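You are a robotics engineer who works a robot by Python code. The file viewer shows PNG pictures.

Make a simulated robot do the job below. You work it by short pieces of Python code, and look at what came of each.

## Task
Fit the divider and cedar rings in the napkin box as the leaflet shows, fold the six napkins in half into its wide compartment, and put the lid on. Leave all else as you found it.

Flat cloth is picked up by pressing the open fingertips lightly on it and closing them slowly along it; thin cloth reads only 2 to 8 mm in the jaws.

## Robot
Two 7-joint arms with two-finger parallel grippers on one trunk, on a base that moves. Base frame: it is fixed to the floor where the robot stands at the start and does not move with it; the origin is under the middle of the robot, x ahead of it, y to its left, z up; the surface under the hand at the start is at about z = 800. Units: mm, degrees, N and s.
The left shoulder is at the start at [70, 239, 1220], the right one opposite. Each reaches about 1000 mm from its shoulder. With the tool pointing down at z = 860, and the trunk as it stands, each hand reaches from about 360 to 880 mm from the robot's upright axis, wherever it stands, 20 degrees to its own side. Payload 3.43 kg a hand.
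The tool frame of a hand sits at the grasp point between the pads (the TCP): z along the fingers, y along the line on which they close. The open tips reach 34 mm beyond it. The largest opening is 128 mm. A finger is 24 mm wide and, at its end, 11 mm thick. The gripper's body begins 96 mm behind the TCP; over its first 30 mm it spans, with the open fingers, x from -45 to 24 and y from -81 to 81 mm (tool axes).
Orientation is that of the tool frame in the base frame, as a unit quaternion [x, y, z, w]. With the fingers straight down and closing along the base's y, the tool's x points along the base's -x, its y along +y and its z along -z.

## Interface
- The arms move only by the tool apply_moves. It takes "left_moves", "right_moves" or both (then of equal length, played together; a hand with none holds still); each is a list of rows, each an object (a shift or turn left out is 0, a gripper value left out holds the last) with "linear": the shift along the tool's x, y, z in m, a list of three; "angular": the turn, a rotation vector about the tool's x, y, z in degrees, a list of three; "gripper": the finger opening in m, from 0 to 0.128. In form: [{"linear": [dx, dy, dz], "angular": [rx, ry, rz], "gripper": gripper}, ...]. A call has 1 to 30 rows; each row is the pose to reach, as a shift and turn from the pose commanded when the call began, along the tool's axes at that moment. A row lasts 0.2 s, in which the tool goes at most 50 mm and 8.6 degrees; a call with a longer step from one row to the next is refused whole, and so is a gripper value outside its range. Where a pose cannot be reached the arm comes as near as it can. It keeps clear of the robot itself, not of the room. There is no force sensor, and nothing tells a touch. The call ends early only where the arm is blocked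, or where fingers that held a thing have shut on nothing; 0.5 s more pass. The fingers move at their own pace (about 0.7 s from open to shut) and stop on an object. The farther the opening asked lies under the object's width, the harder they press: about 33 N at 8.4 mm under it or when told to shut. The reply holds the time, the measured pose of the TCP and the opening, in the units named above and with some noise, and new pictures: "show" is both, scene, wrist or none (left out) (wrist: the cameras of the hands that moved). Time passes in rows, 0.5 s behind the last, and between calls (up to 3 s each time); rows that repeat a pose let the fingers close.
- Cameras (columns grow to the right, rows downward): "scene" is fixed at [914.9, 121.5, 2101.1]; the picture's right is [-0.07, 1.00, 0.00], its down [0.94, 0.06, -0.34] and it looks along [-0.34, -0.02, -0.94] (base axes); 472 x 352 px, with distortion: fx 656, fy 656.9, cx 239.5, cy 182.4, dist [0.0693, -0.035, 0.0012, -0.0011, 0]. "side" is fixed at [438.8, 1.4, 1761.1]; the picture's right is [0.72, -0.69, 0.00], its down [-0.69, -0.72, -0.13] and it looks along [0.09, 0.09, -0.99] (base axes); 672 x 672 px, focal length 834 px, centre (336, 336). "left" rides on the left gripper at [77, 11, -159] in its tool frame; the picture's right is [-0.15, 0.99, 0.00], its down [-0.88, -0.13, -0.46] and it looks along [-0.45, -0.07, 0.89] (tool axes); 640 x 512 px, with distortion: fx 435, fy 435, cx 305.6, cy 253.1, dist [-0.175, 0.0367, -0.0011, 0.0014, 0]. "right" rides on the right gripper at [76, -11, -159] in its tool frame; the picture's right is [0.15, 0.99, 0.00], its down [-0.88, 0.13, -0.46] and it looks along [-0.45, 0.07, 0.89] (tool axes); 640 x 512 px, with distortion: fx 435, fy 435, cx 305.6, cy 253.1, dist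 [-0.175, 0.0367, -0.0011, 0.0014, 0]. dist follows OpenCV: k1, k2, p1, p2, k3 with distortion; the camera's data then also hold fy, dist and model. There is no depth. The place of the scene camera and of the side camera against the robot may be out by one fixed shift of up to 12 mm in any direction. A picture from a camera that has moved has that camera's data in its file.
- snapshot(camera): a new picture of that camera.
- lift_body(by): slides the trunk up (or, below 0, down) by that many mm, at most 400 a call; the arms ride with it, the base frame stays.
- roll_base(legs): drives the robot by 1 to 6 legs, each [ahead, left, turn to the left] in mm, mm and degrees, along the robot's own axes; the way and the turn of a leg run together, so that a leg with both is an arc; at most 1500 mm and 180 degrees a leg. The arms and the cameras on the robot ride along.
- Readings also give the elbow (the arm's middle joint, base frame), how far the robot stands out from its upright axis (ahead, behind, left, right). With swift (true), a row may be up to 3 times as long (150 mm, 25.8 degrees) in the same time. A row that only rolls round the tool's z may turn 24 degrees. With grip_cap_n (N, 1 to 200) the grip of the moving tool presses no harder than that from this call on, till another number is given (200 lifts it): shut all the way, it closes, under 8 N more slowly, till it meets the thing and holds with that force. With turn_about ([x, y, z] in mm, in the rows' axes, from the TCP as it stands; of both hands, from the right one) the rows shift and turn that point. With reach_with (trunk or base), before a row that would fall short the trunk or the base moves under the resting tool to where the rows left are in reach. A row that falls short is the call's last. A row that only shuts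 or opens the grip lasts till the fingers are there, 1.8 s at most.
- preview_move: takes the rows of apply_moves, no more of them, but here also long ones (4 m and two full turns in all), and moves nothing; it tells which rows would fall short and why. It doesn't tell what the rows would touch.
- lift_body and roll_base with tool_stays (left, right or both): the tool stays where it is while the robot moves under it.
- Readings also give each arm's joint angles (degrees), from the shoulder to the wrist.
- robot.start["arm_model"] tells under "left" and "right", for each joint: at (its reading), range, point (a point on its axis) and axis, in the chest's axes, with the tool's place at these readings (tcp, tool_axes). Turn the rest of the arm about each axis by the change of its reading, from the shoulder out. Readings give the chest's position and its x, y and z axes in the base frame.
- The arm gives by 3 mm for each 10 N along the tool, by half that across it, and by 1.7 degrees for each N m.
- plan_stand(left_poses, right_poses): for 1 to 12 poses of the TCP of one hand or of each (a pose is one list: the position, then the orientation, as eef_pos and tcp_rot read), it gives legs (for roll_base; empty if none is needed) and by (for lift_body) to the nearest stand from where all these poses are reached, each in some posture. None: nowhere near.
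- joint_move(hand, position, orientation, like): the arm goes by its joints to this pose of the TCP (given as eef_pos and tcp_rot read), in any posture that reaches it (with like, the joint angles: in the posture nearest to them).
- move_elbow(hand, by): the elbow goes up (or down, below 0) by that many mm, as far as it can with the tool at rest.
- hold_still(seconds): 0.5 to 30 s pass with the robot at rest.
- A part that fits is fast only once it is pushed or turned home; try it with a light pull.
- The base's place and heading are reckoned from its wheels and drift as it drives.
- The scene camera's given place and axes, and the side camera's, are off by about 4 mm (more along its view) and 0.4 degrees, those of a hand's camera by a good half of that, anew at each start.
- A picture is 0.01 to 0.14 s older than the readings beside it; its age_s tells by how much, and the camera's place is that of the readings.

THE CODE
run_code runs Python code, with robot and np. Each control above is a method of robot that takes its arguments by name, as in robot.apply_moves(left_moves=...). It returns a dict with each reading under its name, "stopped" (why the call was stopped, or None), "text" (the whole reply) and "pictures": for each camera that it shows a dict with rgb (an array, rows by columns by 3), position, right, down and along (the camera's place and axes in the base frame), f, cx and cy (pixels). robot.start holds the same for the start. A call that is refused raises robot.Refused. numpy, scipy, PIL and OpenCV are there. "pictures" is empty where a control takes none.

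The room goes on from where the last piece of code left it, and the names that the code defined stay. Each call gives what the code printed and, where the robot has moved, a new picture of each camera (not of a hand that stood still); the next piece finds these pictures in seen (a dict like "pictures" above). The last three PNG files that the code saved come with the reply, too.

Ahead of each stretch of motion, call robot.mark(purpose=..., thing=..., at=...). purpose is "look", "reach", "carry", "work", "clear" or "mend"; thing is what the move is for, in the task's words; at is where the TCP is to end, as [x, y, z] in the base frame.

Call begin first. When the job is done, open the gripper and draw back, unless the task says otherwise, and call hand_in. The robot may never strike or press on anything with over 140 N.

Request:
begin()

```text
The code runs in /workdir/runs/start0.
clock: 0.0
left_eef_pos: [659.9, 223.5, 1010.3]
left_tcp_rot: [0.0, 1.0, 0.001, -0.002]
left_width: 128.0
left_joint angles: [87.9, 37.3, -82.0, 91.1, 88.3, -96.7, 53.6]
left_elbow: [430.0, 473.0, 1211.0]
right_eef_pos: [490.4, -177.6, 1032.7]
right_tcp_rot: [-0.001, 1.0, -0.001, 0.0]
right_width: 128.0
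right_joint angles: [89.6, 42.2, -80.5, 124.4, -85.3, 97.8, -97.7]
right_elbow: [409.0, -503.0, 1223.0]
trunk travel left (down, up): [-700.0, 240.0]
robot x, y, heading: [2.5, 1.0, -0.1]
stands out: [720.0, 300.0, 550.0, 580.0]
chest position: [5.4, 0.0, 1219.7]
chest axes: [[1.0, 0.0, -0.0044], [0.0, 1.0, 0.0], [0.0044, 0.0, 1.0]]
at 0 s; pictures: scene, right, left, side
```

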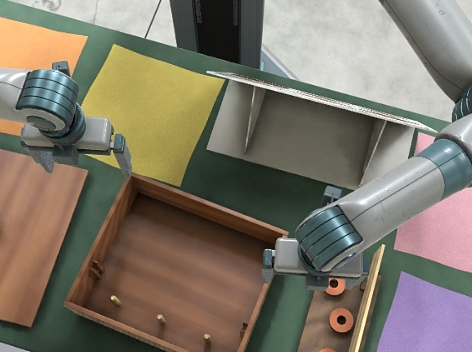

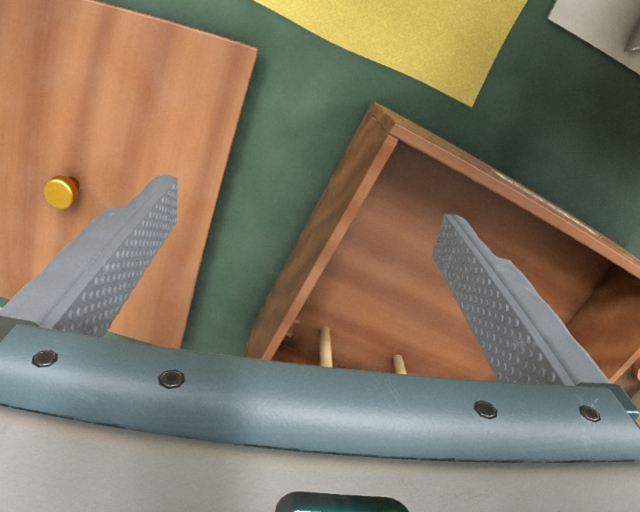

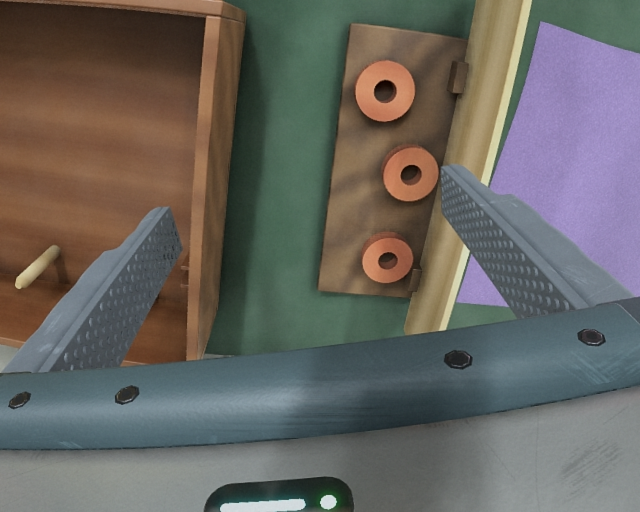

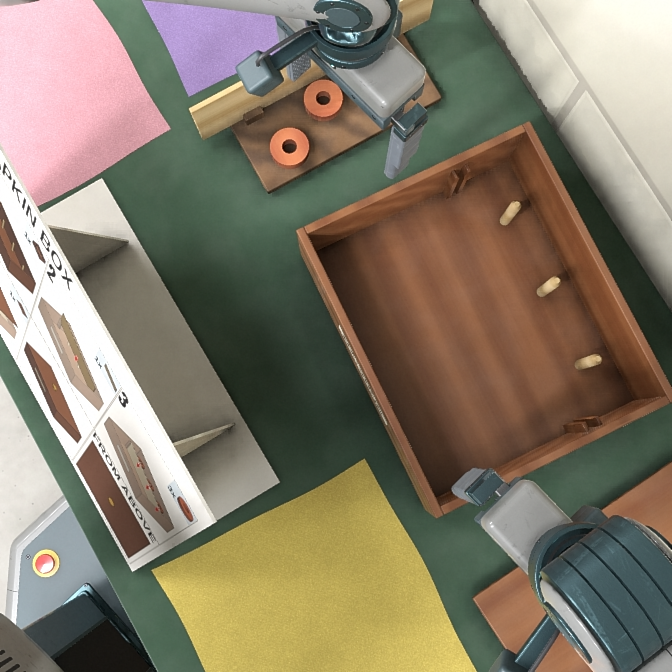

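```python
import cv2, json
from PIL import Image
S=robot.start
print(S.keys())
for k,v in S['pictures'].items():
    print(k,{a:(b if a!='rgb' else b.shape) for a,b in v.items()})
print(S['arm_model'])
def save(a,name,sc=1):
    im=Image.fromarray(a)
    if sc!=1: im=im.resize((int(im.width*sc),int(im.height*sc)),Image.BICUBIC)
    im.save(name)
P=S['pictures']
save(P['scene']['rgb'],'scene.png',3)
save(P['side']['rgb'][140:600,0:300],'leaf.png',3)
save(P['side']['rgb'],'side.png',2)
```

```text
dict_keys(['stopped', 'text', 'clock', 'left_eef_pos', 'left_tcp_rot', 'left_width', 'left_joint angles', 'left_elbow', 'right_eef_pos', 'right_tcp_rot', 'right_width', 'right_joint angles', 'right_elbow', 'trunk travel left (down, up)', 'robot x, y, heading', 'stands out', 'chest position', 'chest axes', 'pictures', 'arm_model'])
scene {'position': array([ 914.9,  121.5, 2101.1]), 'right': array([-0.0686,  0.9976,  0.    ]), 'down': array([ 0.9387,  0.0645, -0.3387]), 'along': array([-0.3379, -0.0232, -0.9409]), 'f': 656.0, 'cx': 239.5, 'cy': 182.4, 'fy': 656.9, 'dist': array([ 0.0693, -0.035 ,  0.0012, -0.0011,  0.    ]), 'model': 'radial', 'age_s': 0.101, 'rgb': (352, 472, 3)}
right {'position': array([ 413.7, -189.1, 1192.4]), 'right': array([-0.1498,  0.9887, -0.0027]), 'down': array([0.8801, 0.1347, 0.4552]), 'along': array([ 0.4504,  0.0659, -0.8904]), 'f': 435.0, 'cx': 305.6, 'cy': 253.1, 'fy': 435.0, 'dist': array([-0.175 ,  0.0367, -0.0011,  0.0014,  0.    ]), 'model': 'radial', 'age_s': 0.116, 'rgb': (512, 640, 3)}
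left {'position': array([ 583.8,  235.7, 1170. ]), 'right': array([ 1.458e-01,  9.894e-01, -1.000e-04]), 'down': array([ 0.8817, -0.1299,  0.4537]), 'along': array([ 0.4487, -0.0663, -0.8912]), 'f': 435.0, 'cx': 305.6, 'cy': 253.1, 'fy': 435.0, 'dist': array([-0.175 ,  0.0367, -0.0011,  0.0014,  0.    ]), 'model': 'radial', 'age_s': 0.116, 'rgb': (512, 640, 3)}
side {'position': array([4.3880e+02, 1.4000e+00, 1.7611e+03]), 'right': array([ 0.7221, -0.6918,  0.    ]), 'down': array([-0.6861, -0.7162, -0.1281]), 'along': array([ 0.0886,  0.0925, -0.9918]), 'f': 834.4, 'cx': 336.0, 'cy': 336.0, 'age_s': 0.127, 'rgb': (672, 672, 3)}
{'left': {'at': [87.85, 37.26, -82.02, 91.1, 88.29, -96.7, 53.59], 'range': [[-66.0, 170.0], [-23.0, 147.0], [-147.0, 147.0], [2.0, 144.0], [-164.0, 164.0], [-115.0, 115.0], [-172.0, 172.0]], 'point': [[64.6, 163.3, 0.7], [64.6, 239.4, 0.7], [166.8, 317.2, -2.7], [425.1, 473.1, -6.7], [514.8, 406.2, 5.4], [649.5, 223.2, 32.7], [649.8, 223.2, -22.3]], 'axis': [[0.0, -1.0, 0.0], [0.033, 0.0, 0.9995], [-0.7954, -0.6055, 0.0263], [0.0513, -0.1105, -0.9926], [-0.5884, 0.7997, -0.1194], [-0.805, -0.5932, -0.0056], [-0.0062, -0.0011, 1.0]], 'slides': [False, False, False, False, False, False, False], 'tcp': [651.0, 223.4, -203.3], 'tool_axes': [[-1.0, 0.0005, -0.0062], [0.0005, 1.0, 0.0011], [0.0062, 0.0011, -1.0]]}, 'right': {'at': [89.58, 42.18, -80.51, 124.36, -85.27, 97.84, -97.69], 'range': [[-66.0, 170.0], [-23.0, 147.0], [-147.0, 147.0], [2.0, 144.0], [-164.0, 164.0], [-115.0, 115.0], [-172.0, 172.0]], 'point': [[64.6, -163.3, 0.6], [64.6, -239.5, 0.6], [159.9, -325.7, 0.4], [403.7, -503.2, 5.0], [449.8, -402.1, 22.6], [479.3, -177.2, 53.7], [479.7, -177.3, -1.3]], 'axis': [[0.0, -1.0, 0.0], [-0.003, 0.0, -1.0], [0.741, -0.6715, -0.0022], [-0.1078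, -0.1222, 0.9866], [0.1289, 0.9823, 0.1358], [-0.9913, 0.1313, -0.0085], [0.0083, -0.0017, -1.0]], 'slides': [False, False, False, False, False, False, False], 'tcp': [481.2, -177.6, -182.3], 'tool_axes': [[-1.0, -0.0025, -0.0083], [-0.0025, 1.0, -0.0017], [0.0083, -0.0017, -1.0]]}}
at 0 s; pictures: scene.png, leaf.png, side.png
```

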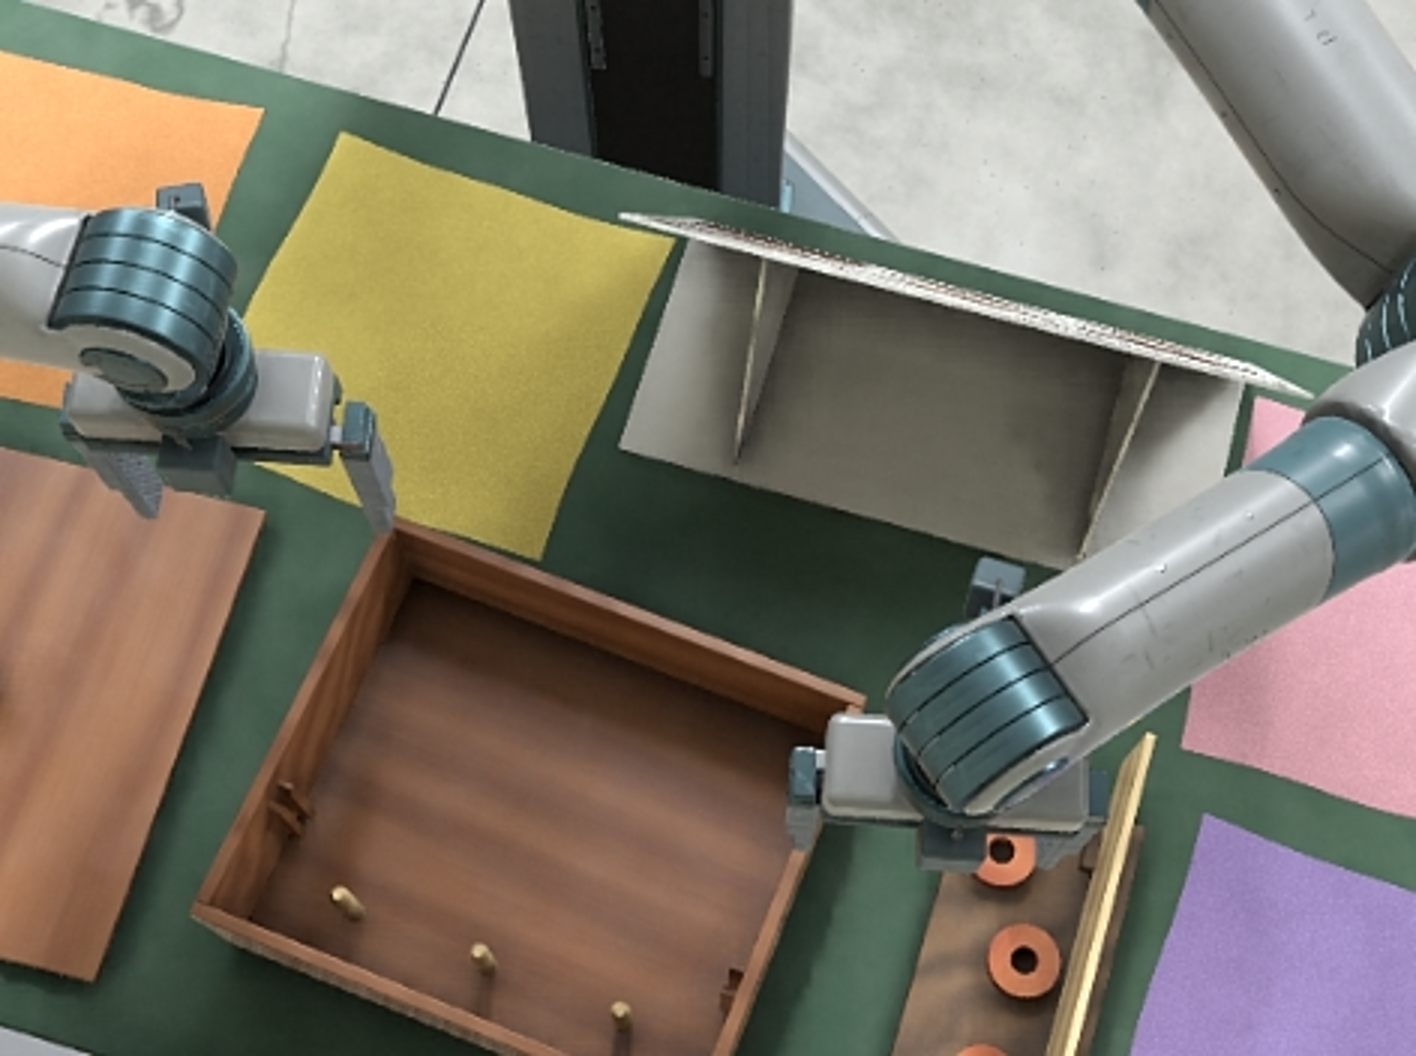

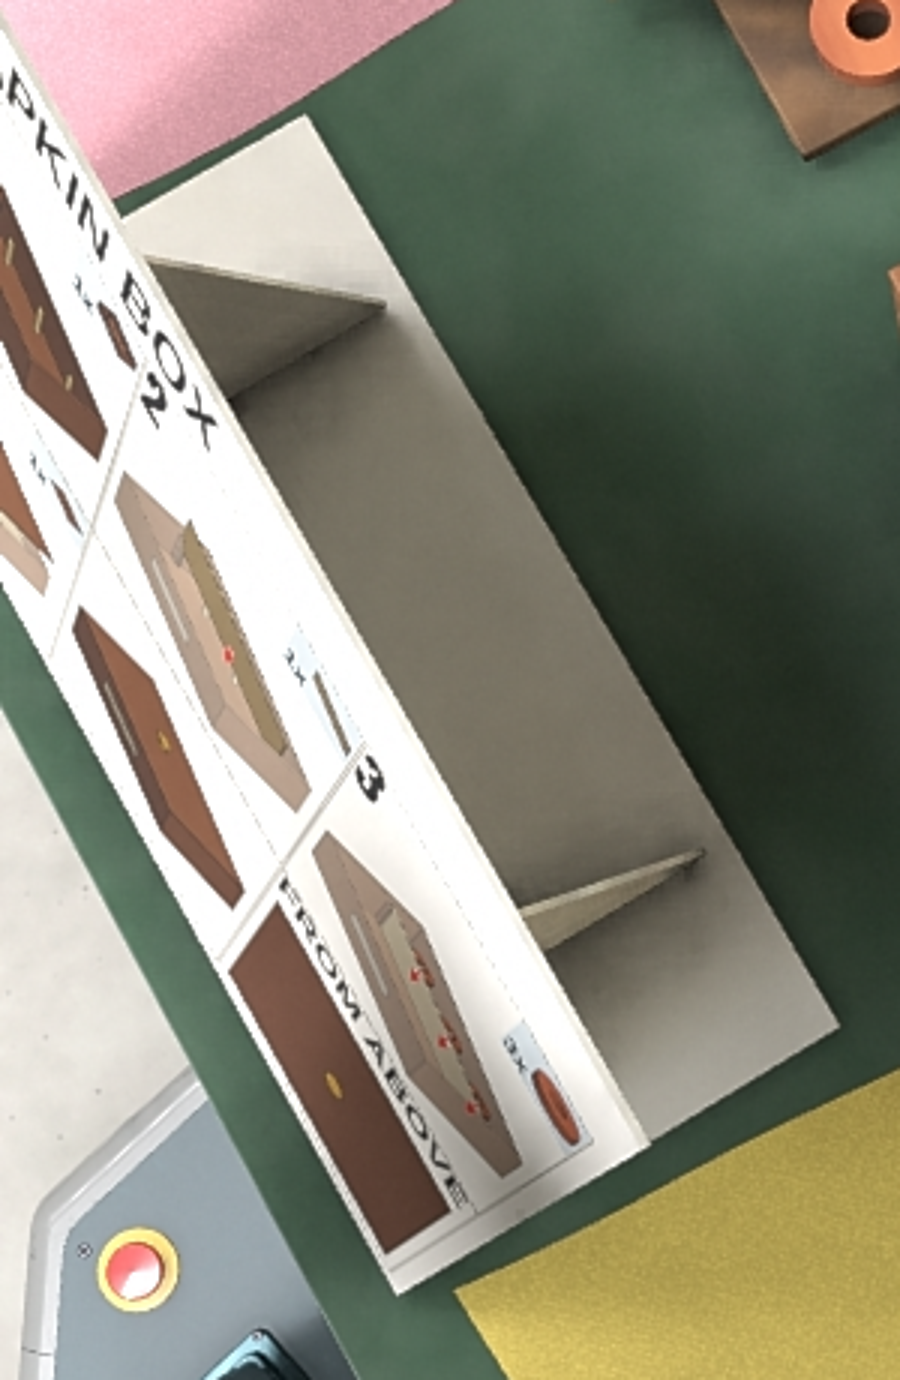

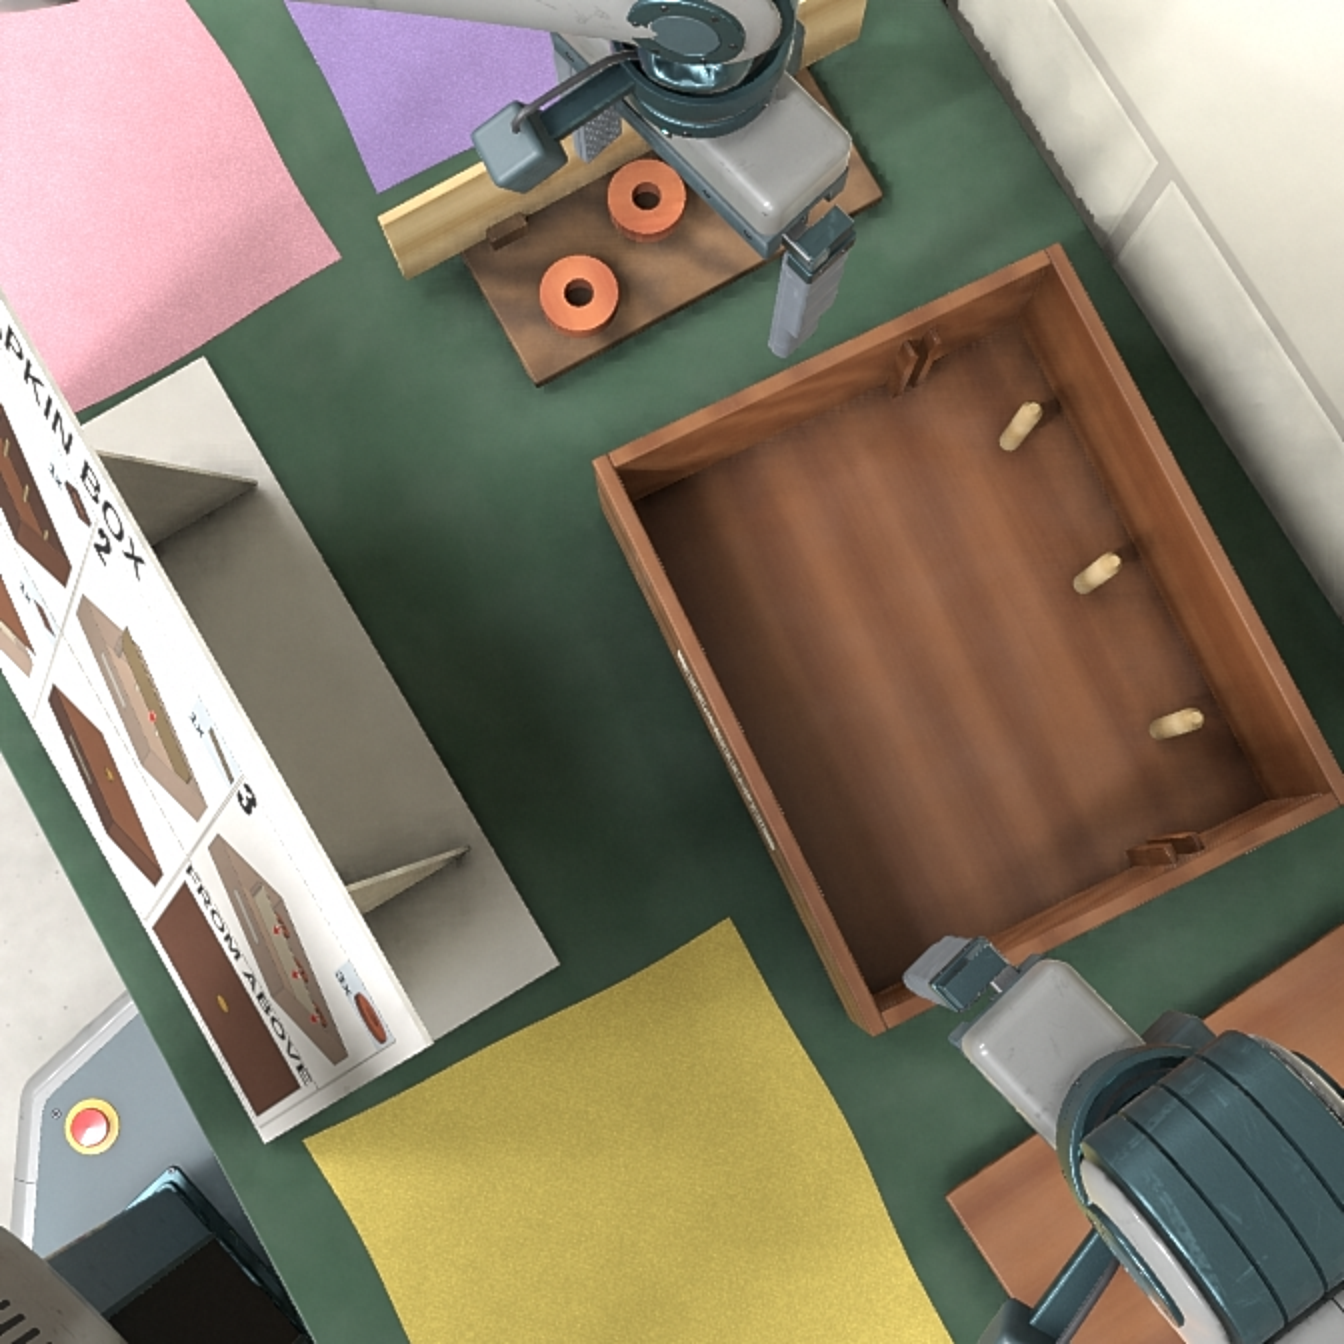

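```python
from scipy.spatial.transform import Rotation as Rot
def KD(c):
    K=np.array([[c['f'],0,c['cx']],[0,c.get('fy',c['f']),c['cy']],[0,0,1.]])
    D=np.array(c.get('dist',np.zeros(5)),float)
    return K,D
def RC(c):
    R=np.array([c['right'],c['down'],c['along']],float)
    u,s,vt=np.linalg.svd(R); return u@vt
def proj(c,X):
    X=np.asarray(X,float); sh=X.shape[:-1]
    Y=(X.reshape(-1,3)-c['position'])@RC(c).T
    K,D=KD(c)
    z=np.where(Y[:,2]>1e-3,Y[:,2],1e-3)
    x=Y[:,0]/z;y=Y[:,1]/z;r2=x*x+y*y
    k1,k2,p1,p2,k3=D
    rad=1+k1*r2+k2*r2*r2+k3*r2**3
    xd=x*rad+2*p1*x*y+p2*(r2+2*x*x); yd=y*rad+p1*(r2+2*y*y)+2*p2*x*y
    uv=np.stack([K[0,0]*xd+K[0,2],K[1,1]*yd+K[1,2]],1)
    uv[(r2>2.0)|(Y[:,2]<1)]=-1000
    return uv.reshape(sh+(2,))
def ray(c,uv):
    K,D=KD(c)
    p=cv2.undistortPointsIter(np.array(uv,float).reshape(-1,1,2),K,D,None,None,(3,100,1e-10)).reshape(-1,2)
    d=np.c_[p,np.ones(len(p))]@RC(c)
    d/=np.linalg.norm(d,axis=1,keepdims=True)
    return d[0] if np.ndim(uv)==1 else d
def onz(c,uv,z):
    d=ray(c,uv); o=np.array(c['position'])
    if d.ndim==1: return o+d*(z-o[2])/d[2]
    return o+d*((z-o[2])/d[:,2])[:,None]
def tri(obs):
    A=np.zeros((3,3));b=np.zeros(3);L=[]
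    for c,uv in obs:
        d=ray(c,uv);M=np.eye(3)-np.outer(d,d);A+=M;b+=M@c['position'];L.append((M,np.array(c['position'])))
    X=np.linalg.solve(A,b)
    return X,[round(float(np.linalg.norm(M@(X-o))),1) for M,o in L]
def plane_img(c,O,U,V,w,h):
    j,i=np.meshgrid(np.arange(w),np.arange(h))
    X=np.array(O)+j[...,None]*np.array(U)+i[...,None]*np.array(V)
    uv=proj(c,X).astype(np.float32)
    return cv2.remap(c['rgb'],uv[...,0],uv[...,1],cv2.INTER_CUBIC)
def top(c,z,x0,x1,y0,y1,s=1.0,grid=50):
    # view from above: up = +x, left = +y ; s px/mm
    w=int((y1-y0)*s);h=int((x1-x0)*s)
    im=plane_img(c,[x1,y1,z],[0,-1/s,0],[-1/s,0,0],w,h).copy()
    if grid:
        ov=im.copy()
        for x in range(int(np.ceil(x0/grid)*grid),int(x1),grid):
            r=int(round((x1-x)*s));cv2.line(ov,(0,r),(w,r),(255,255,255),1);cv2.putText(im,str(x),(2,r-2),0,0.4,(0,255,255),1);cv2.putText(ov,str(x),(2,r-2),0,0.4,(0,255,255),1)
        for y in range(int(np.ceil(y0/grid)*grid),int(y1),grid):
            q=int(round((y1-y)*s));cv2.line(ov,(q,0),(q,h),(255,255,255),1);cv2.putText(im,str(y),(q+2,12),0,0.4,(0,255,255),1);cv2.putText(ov,str(y),(q+2,12),0,0.4,(0,255,255),1)
        im=cv2.addWeighted(im,0.7,ov,0.3,0)
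    return im
np.set_printoptions(precision=1,suppress=True,linewidth=150)
sc,sd,L0,R0=P['scene'],P['side'],P['left'],P['right']
h=lambda p,k:(np.array(p,float)+0.5)/k-0.5
TR,e=tri([(sc,h((621,216),3)),(sd,h((432,1042),2))]);print('leaf top right',TR,e)
print('leaf base corner',tri([(sc,h((621,448),3)),(sd,h((559,965),2))]))
print('yellow corner',tri([(sc,h((541,560),3)),(sd,h((729,918),2)),(R0,(473,107))]))
print('yellow corner2',tri([(sc,h((676,238),3)),(sd,h((303,1139),2))]))
print('pink corner',tri([(sc,h((1183,748),3)),(sd,h((341,258),2))]))
print('purple corner',tri([(sc,h((1207,814),3)),(sd,h((378,193),2)),(L0,(541,22))]))
print('lid corner',tri([(sc,h((264,511),3)),(sd,h((946,1195),2)),(R0,(257,48))]))
print('box near-right',tri([(sc,h((392,515),3)),(sd,h((874,1035),2)),(R0,(375,101))]))
print('box near-left',tri([(sc,h((866,698),3)),(sd,h((593,461),2)),(L0,(226,3))]))
print('box far-right',tri([(sc,h((191,914),3)),(sd,h((1346,803),2))]))
print('ring1',tri([(sd,h((579,292),2)),(L0,(385,91)),(sc,h((1002,850),3))]))
print('ring2',tri([(sd,h((646,196),2)),(L0,(411,174)),(sc,h((1024,960),3))]))
print('div top near',tri([(sd,h((381,216),2)),(sc,h((1150,735),3))]))
BR=onz(sd,h((265,1142),2),802);print(BR)
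TL=onz(sc,h((1310,395),3),TR[2]);print(TL)
U=(TR-TL);W=np.linalg.norm(U);V=BR-TR;H=np.linalg.norm(V);print(W,H)
s=3.5
save(plane_img(sd,TL-U/W*10-V/H*10,U/W/s,V/H/s,int((W+20)*s),int((H+20)*s)),'leaf.png')
save(top(sc,800,100,950,-500,650,1.1),'top1.png')
save(top(sd,800,100,950,-500,650,1.1),'top2.png')
```

```text
leaf top right [ 320.7   22.9 1036.2] [2.6, 2.6]
leaf base corner (array([359.9,  12.9, 761.3]), [2.4, 2.4])
yellow corner (array([451.2, -32.7, 781.6]), [8.3, 1.3, 8.5])
yellow corner2 (array([185.6,  41.8, 766.4]), [3.9, 3.9])
pink corner (array([559.3, 420.8, 768.4]), [2.4, 2.4])
purple corner (array([599.2, 437.4, 772.8]), [8.1, 3.6, 11.5])
lid corner (array([ 429.8, -236. ,  769.5]), [4.9, 2.4, 4.0])
box near-right (array([ 456.2, -131.1,  846.9]), [2.0, 6.6, 6.4])
box near-left (array([563.8, 193.2, 881.9]), [8.2, 3.7, 10.1])
box far-right (array([ 733. , -219.3,  859.1]), [2.1, 2.1])
ring1 (array([641. , 296.5, 785.6]), [5.8, 7.5, 4.4])
ring2 (array([714.5, 313.1, 785.7]), [3.8, 4.1, 4.4])
div top near (array([579.5, 377.7, 873.3]), [3.6, 3.6])
[176.8  57.3 802. ]
[ 413.1  435.4 1036.2]
422.75892288527973 277.0252751594903
at 0 s; pictures: leaf.png, top1.png, top2.png
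```

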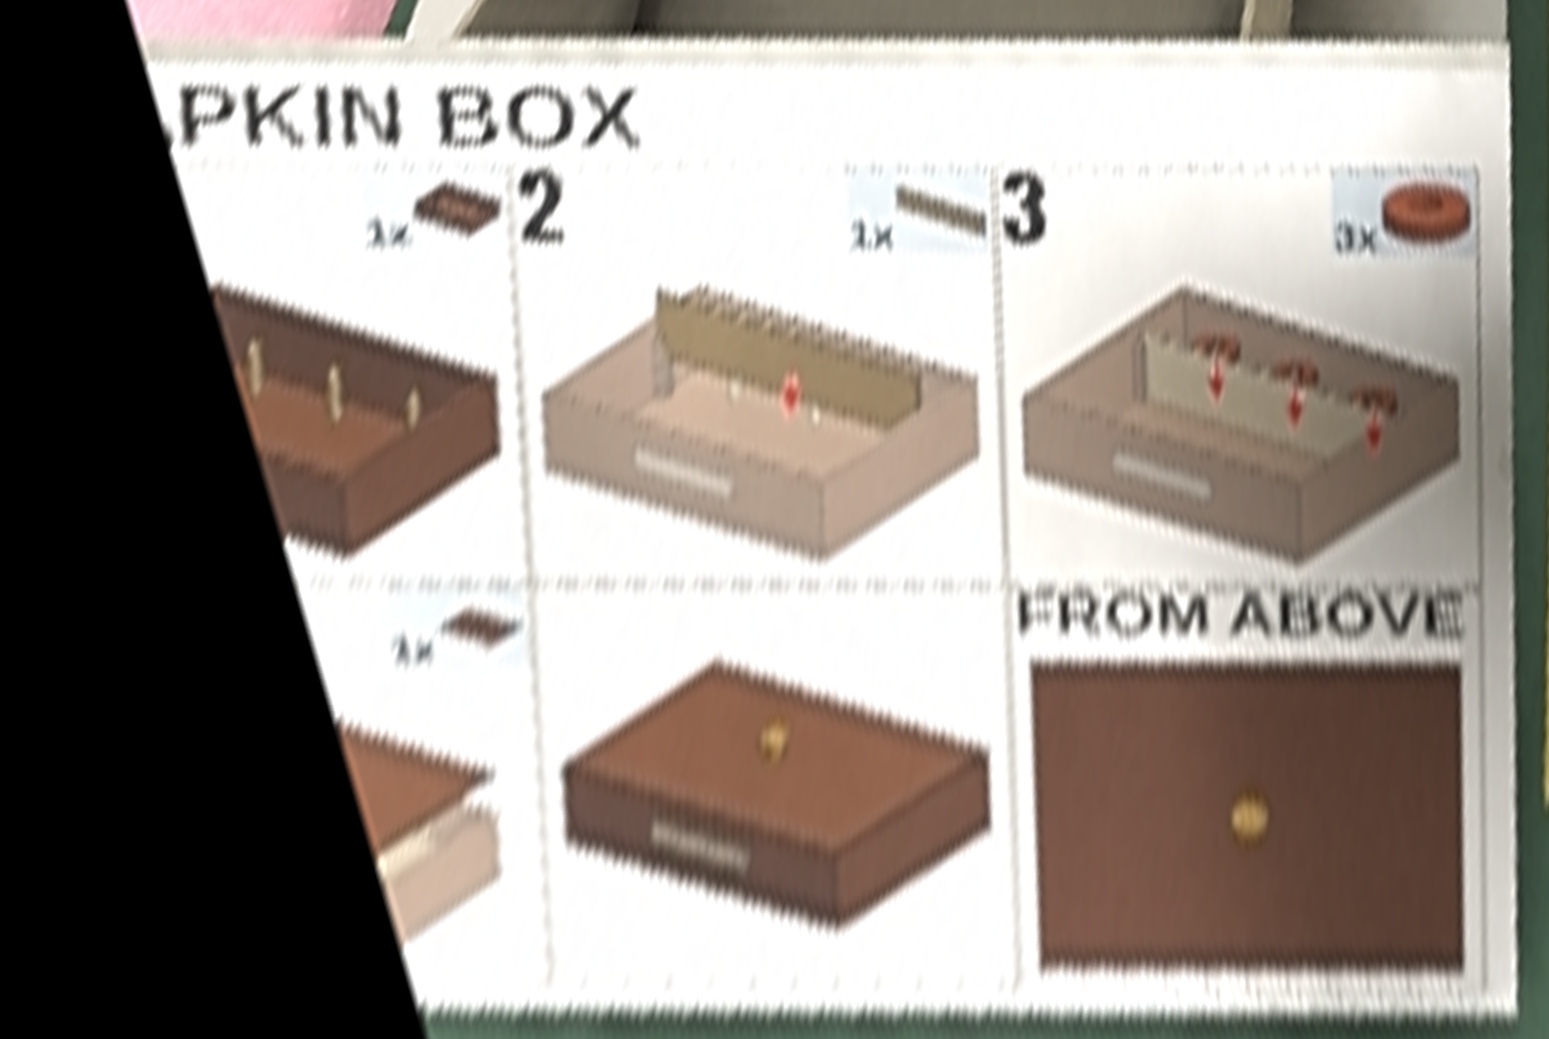

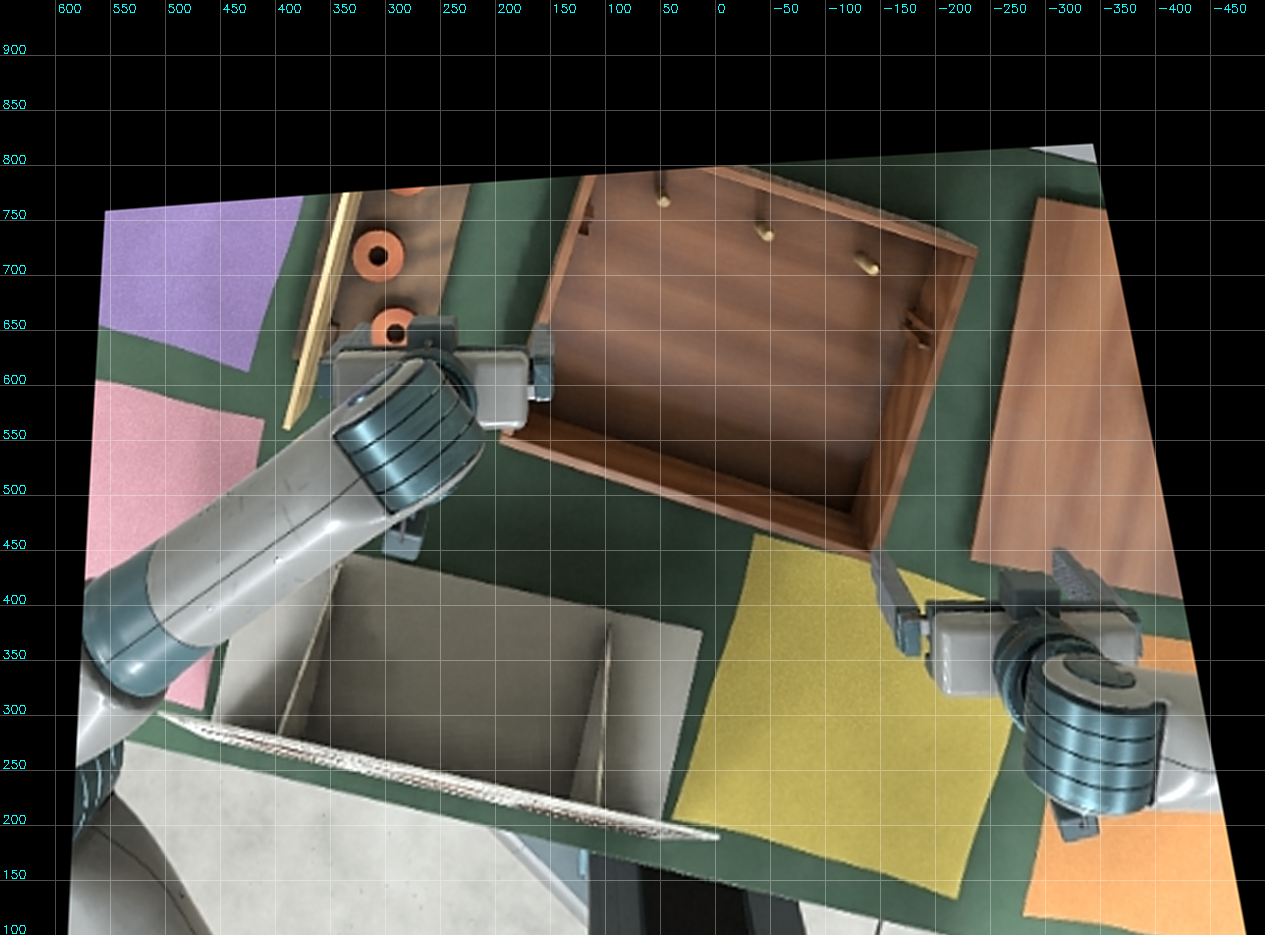

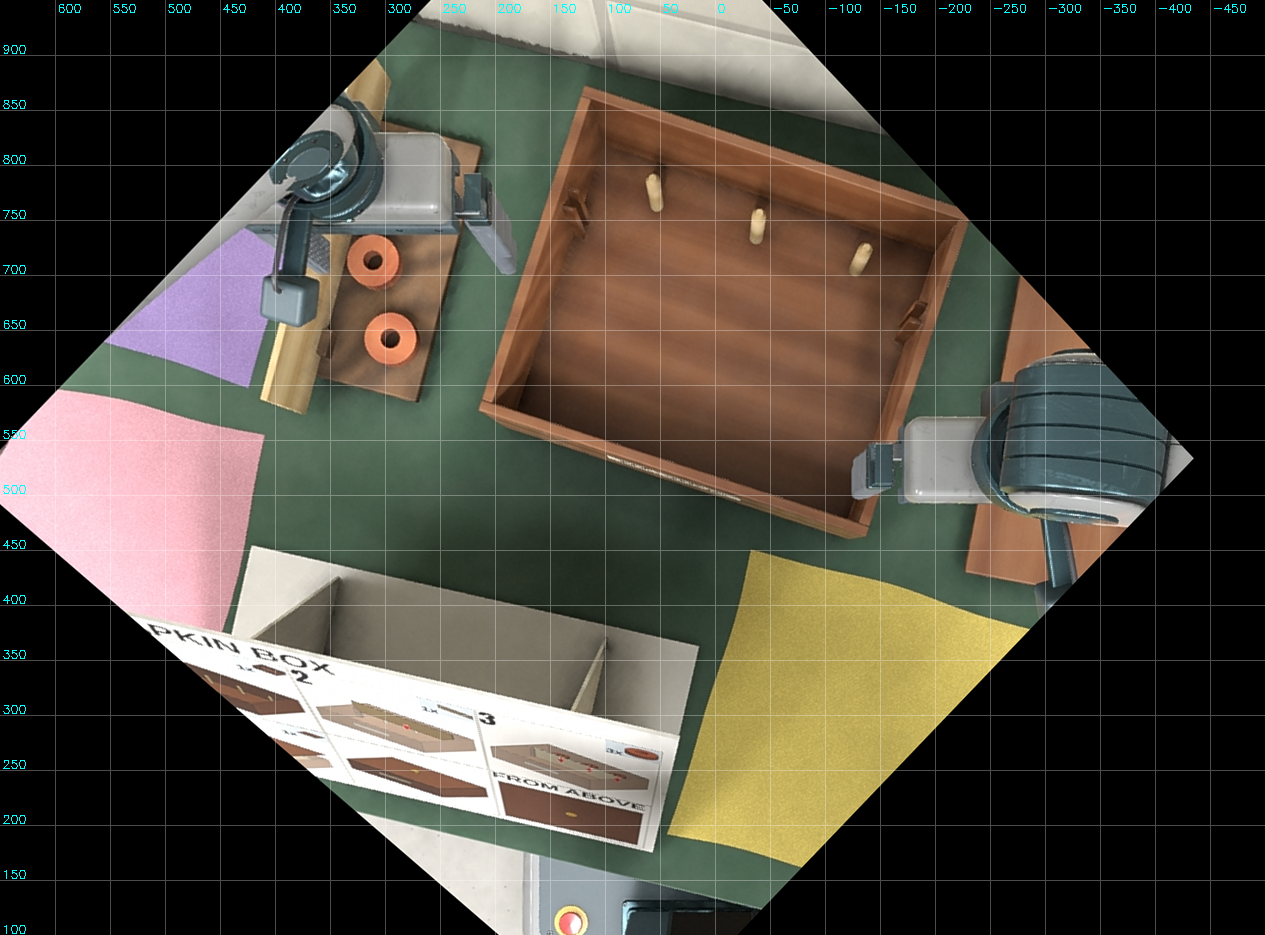

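```python
def snap(cam,n=4):
    ims=[]
    for i in range(n):
        r=robot.snapshot(camera=cam)
        c=r['pictures'][cam] if 'pictures' in r else r
        ims.append(c)
    c=dict(ims[-1]); c['rgb']=np.mean([i['rgb'].astype(float) for i in ims],0).round().astype(np.uint8)
    for k in ('position','right','down','along'): c[k]=np.mean([i[k] for i in ims],0)
    c['name']=cam
    return c
r=robot.snapshot(camera='left');print(r.keys());print(r['text'])
A0={k:snap(k,4) for k in ['scene','side','left','right']}
def crop(c,u,v,r=30,k=8,marks=()):
    a=c['rgb'] if isinstance(c,dict) else c
    u0=int(round(u))-r;v0=int(round(v))-r
    M=np.array([[1/k,0,u0+0.5/k-0.5],[0,1/k,v0+0.5/k-0.5]])
    im=cv2.warpAffine(a,M,(2*r*k,2*r*k),flags=cv2.INTER_CUBIC|cv2.WARP_INVERSE_MAP).copy()
    st=10 if r<=50 else 20
    for x in range((u0//st+1)*st,u0+2*r,st):
        q=int((x-u0+0.5)*k);cv2.line(im,(q,0),(q,6),(0,255,255),1);cv2.putText(im,str(x),(q-12,17),0,0.38,(0,255,255),1)
        for y in range((v0//st+1)*st,v0+2*r,st):
            cv2.circle(im,(q,int((y-v0+0.5)*k)),1,(0,255,255),-1)
    for y in range((v0//st+1)*st,v0+2*r,st):
        q=int((y-v0+0.5)*k);cv2.line(im,(0,q),(6,q),(0,255,255),1);cv2.putText(im,str(y),(8,q+4),0,0.38,(0,255,255),1)
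    for m in marks:
        cv2.drawMarker(im,(int((m[0]-u0+0.5)*k),int((m[1]-v0+0.5)*k)),(255,0,255),cv2.MARKER_CROSS,9,1)
    return im
def sheet(ims,cols=3):
    hh=max(i.shape[0] for i in ims)+4;ww=max(i.shape[1] for i in ims)+4
    rows=(len(ims)+cols-1)//cols
    o=np.zeros((rows*hh,cols*ww,3),np.uint8)
    for n,i in enumerate(ims): o[n//cols*hh:n//cols*hh+i.shape[0],n%cols*ww:n%cols*ww+i.shape[1]]=i
    return o
def tips(st,hand,w=None):
    p=np.array(st[hand+'_eef_pos']);R=Rot.from_quat(st[hand+'_tcp_rot']).as_matrix()
    w=st[hand+'_width'] if w is None else w
    out=[]
    for s in(-1,1):
        out.append(np.array([p+R@np.array([x,s*(w/2+t),34]) for x in(-12,12) for t in (0,11)]))
    return out
ims=[]
for cam,hand in [('left','left'),('right','right'),('side','left'),('side','right'),('scene','left'),('scene','right')]:
    for t in tips(S,hand):
        uv=proj(A0[cam],t);m=uv.mean(0)
        ims.append(crop(A0[cam],m[0],m[1],30,6,uv))
save(sheet(ims,4),'a.png')
save(A0['left']['rgb'],'b.png',2);save(A0['right']['rgb'],'c.png',2)
```

```text
dict_keys(['stopped', 'text', 'taken', 'pictures'])
taken
at 0 s; pictures: a.png, b.png, c.png
```

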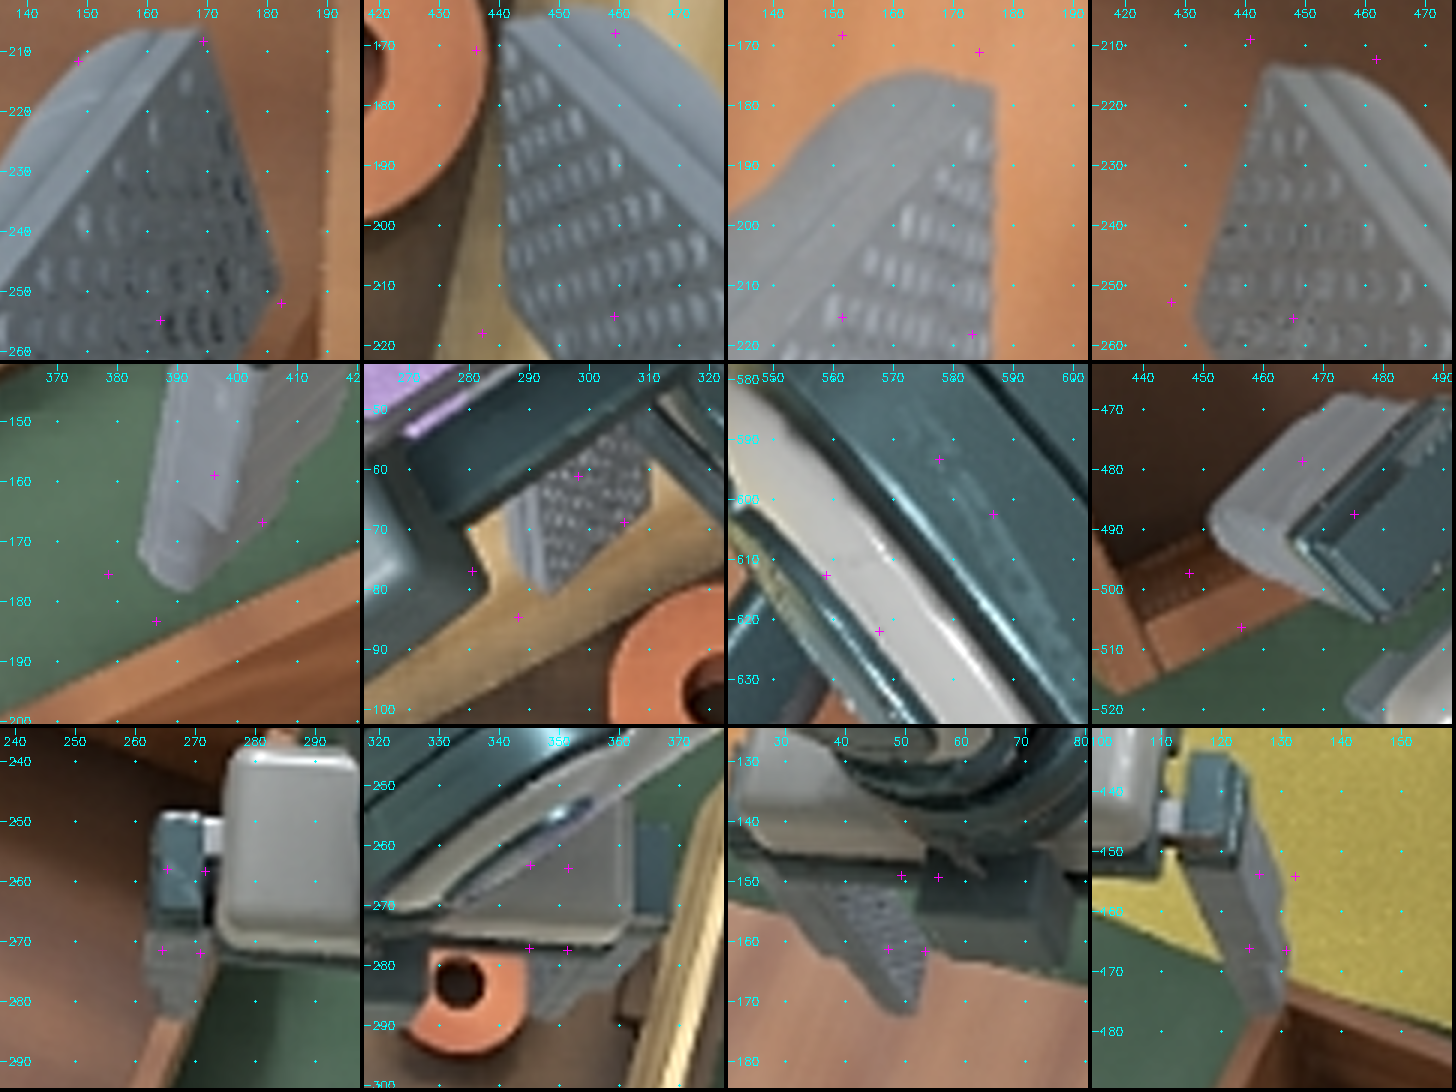

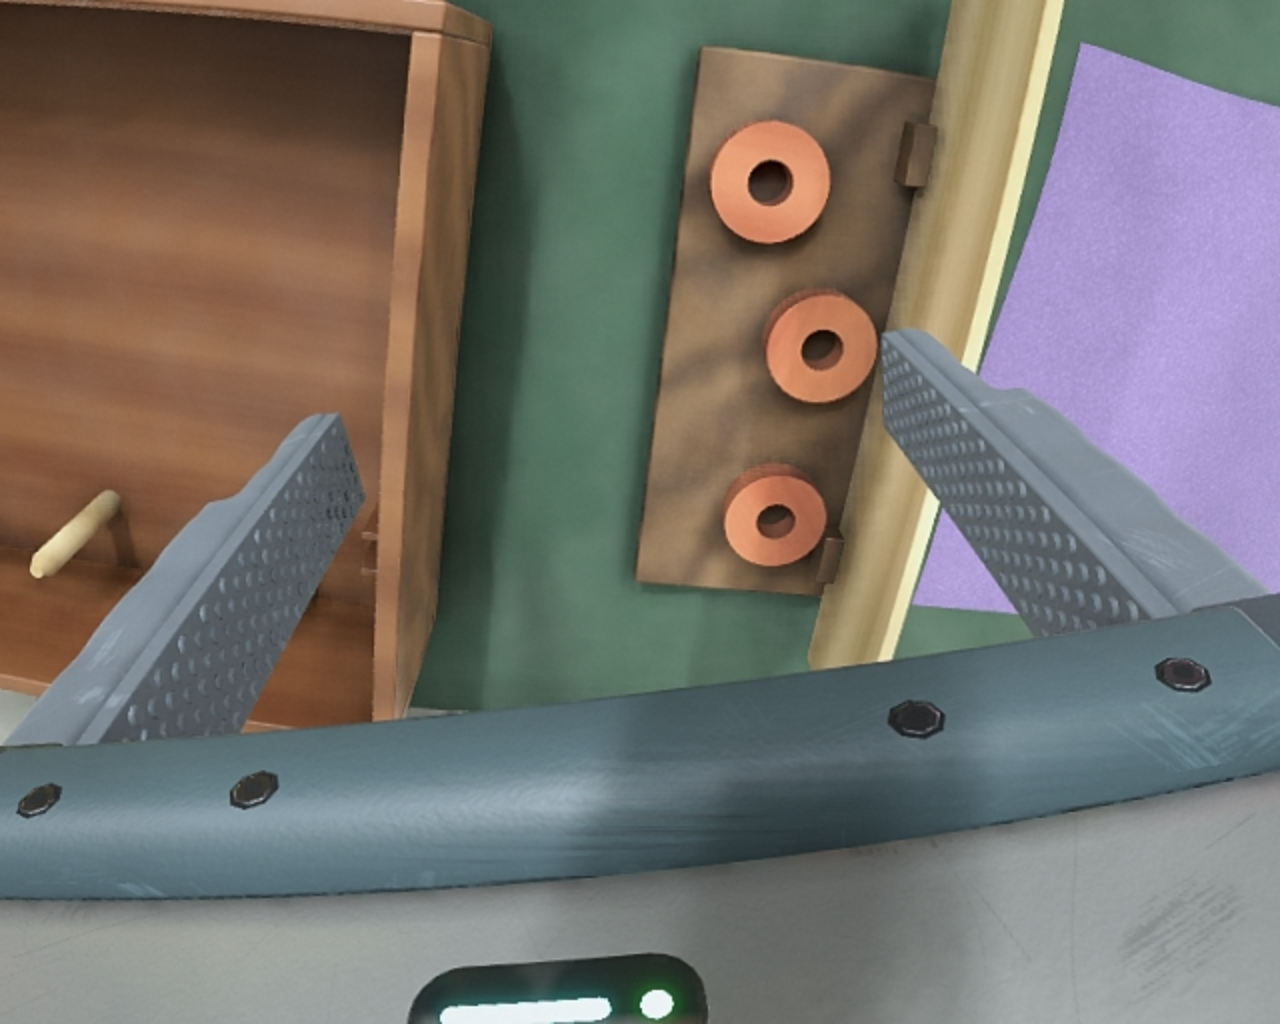

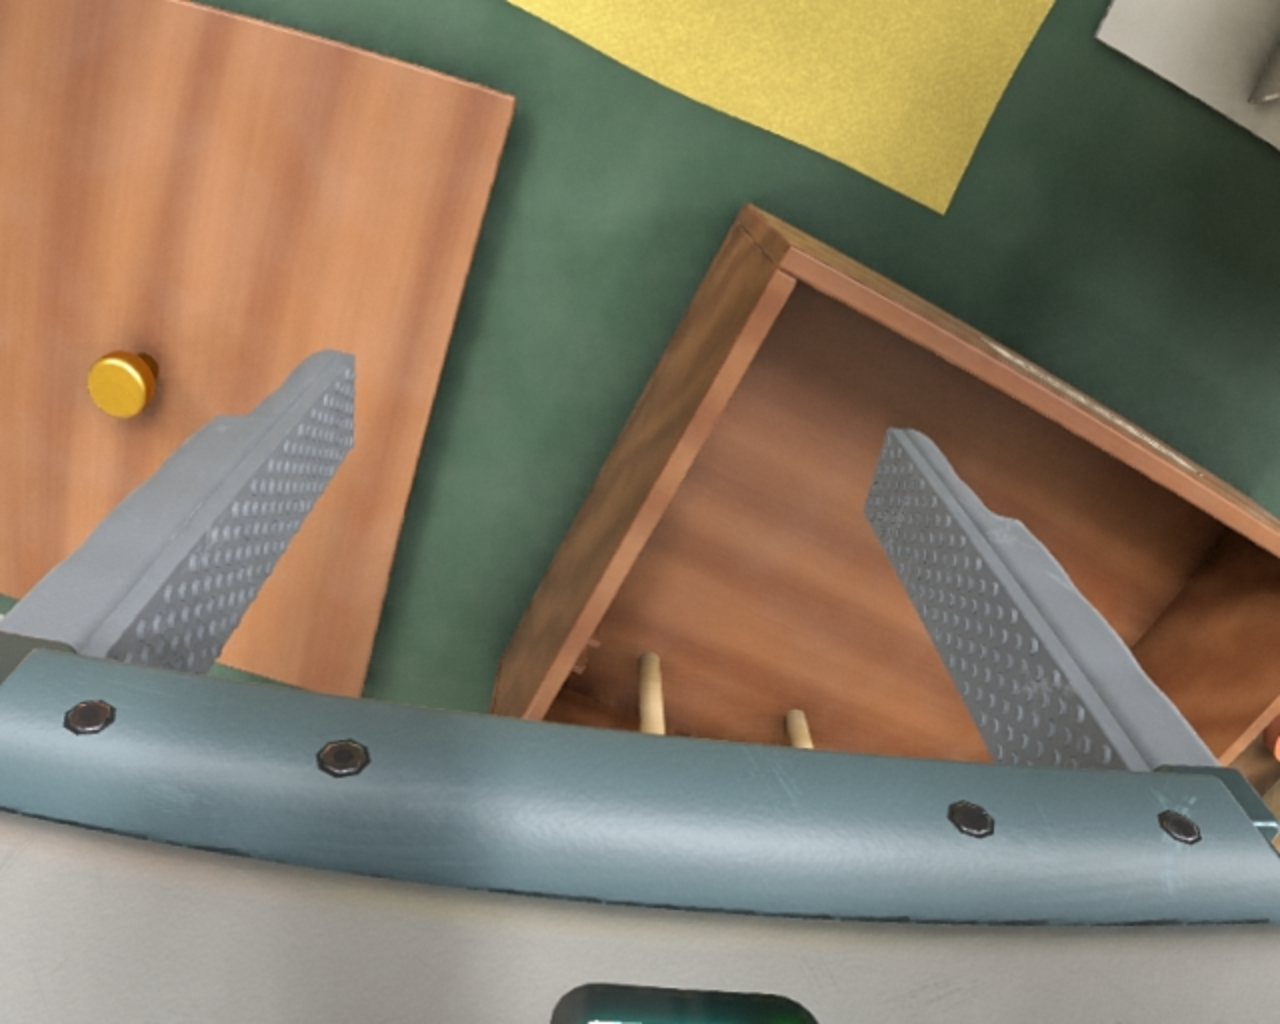

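```python
F=[('lid',{'scene':(87,170),'side':(473,597),'right':(257,48)}),
('yel',{'scene':(180,186),'side':(364,459),'right':(472,106)}),
('leafb',{'scene':(207,149),'side':(279,482),'right':(548,19)}),
('boxNR',{'scene':(131,178),'side':(437,512),'right':(387,122)}),
('boxNL',{'scene':(285,235),'side':(301,232),'left':(220,15)}),
('purple',{'scene':(402,271),'side':(189,96),'left':(541,22)}),
('ring1',{'scene':(334,283),'side':(289,146),'left':(385,91)}),
('ring2',{'scene':(341,320),'side':(323,98),'left':(411,174)}),
('pegL',{'scene':(206,338),'side':(511,212),'left':(35,268)}),
('pegR',{'scene':(115,300),'side':(588,361),'right':(325,345)}),
('tray',{'scene':(310,310),'side':(269,191),'left':(351,24)}),
('boxF',{'scene':(66,303),'side':(528,125),'left':(195,340)}),
]
for n in range(3):
    ims=[]
    for name,o in F[n*4:n*4+4]:
        for cam,uv in o.items():
            im=crop(A0[cam],uv[0],uv[1],22,8);cv2.putText(im,name+' '+cam,(60,340),0,0.6,(255,255,255),2);ims.append(im)
    ims=[ims[i*3+j] for j in range(3) for i in range(4)]
    save(sheet(ims,4),'abc'[n]+'.png')
for hand in('left','right'):
    for t in tips(S,hand): print(hand,proj(A0[hand],t).tolist())
```

```text
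left [[182.48133178991617, 252.06814140542804], [162.3104011874851, 254.8351747711014], [169.45059806796894, 208.40106349695685], [148.50588558225184, 211.71060328151492]]
left [[437.2936881518522, 218.15209938937824], [459.2559884983236, 215.31842535901598], [436.3304218539864, 170.92368301116875], [459.3453124121836, 168.0953453301213]]
right [[173.31085889287584, 218.2834858082856], [151.5449646227302, 215.40798347541948], [174.38971663172978, 171.21301846868948], [151.5902220274786, 168.36222738554932]]
right [[427.75572242594137, 252.83662795953276], [448.0500423346044, 255.66623400079095], [440.8913672334775, 209.1216819879853], [461.9757980294595, 212.4785639893646]]
at 0 s; pictures: a.png, b.png, c.png
```

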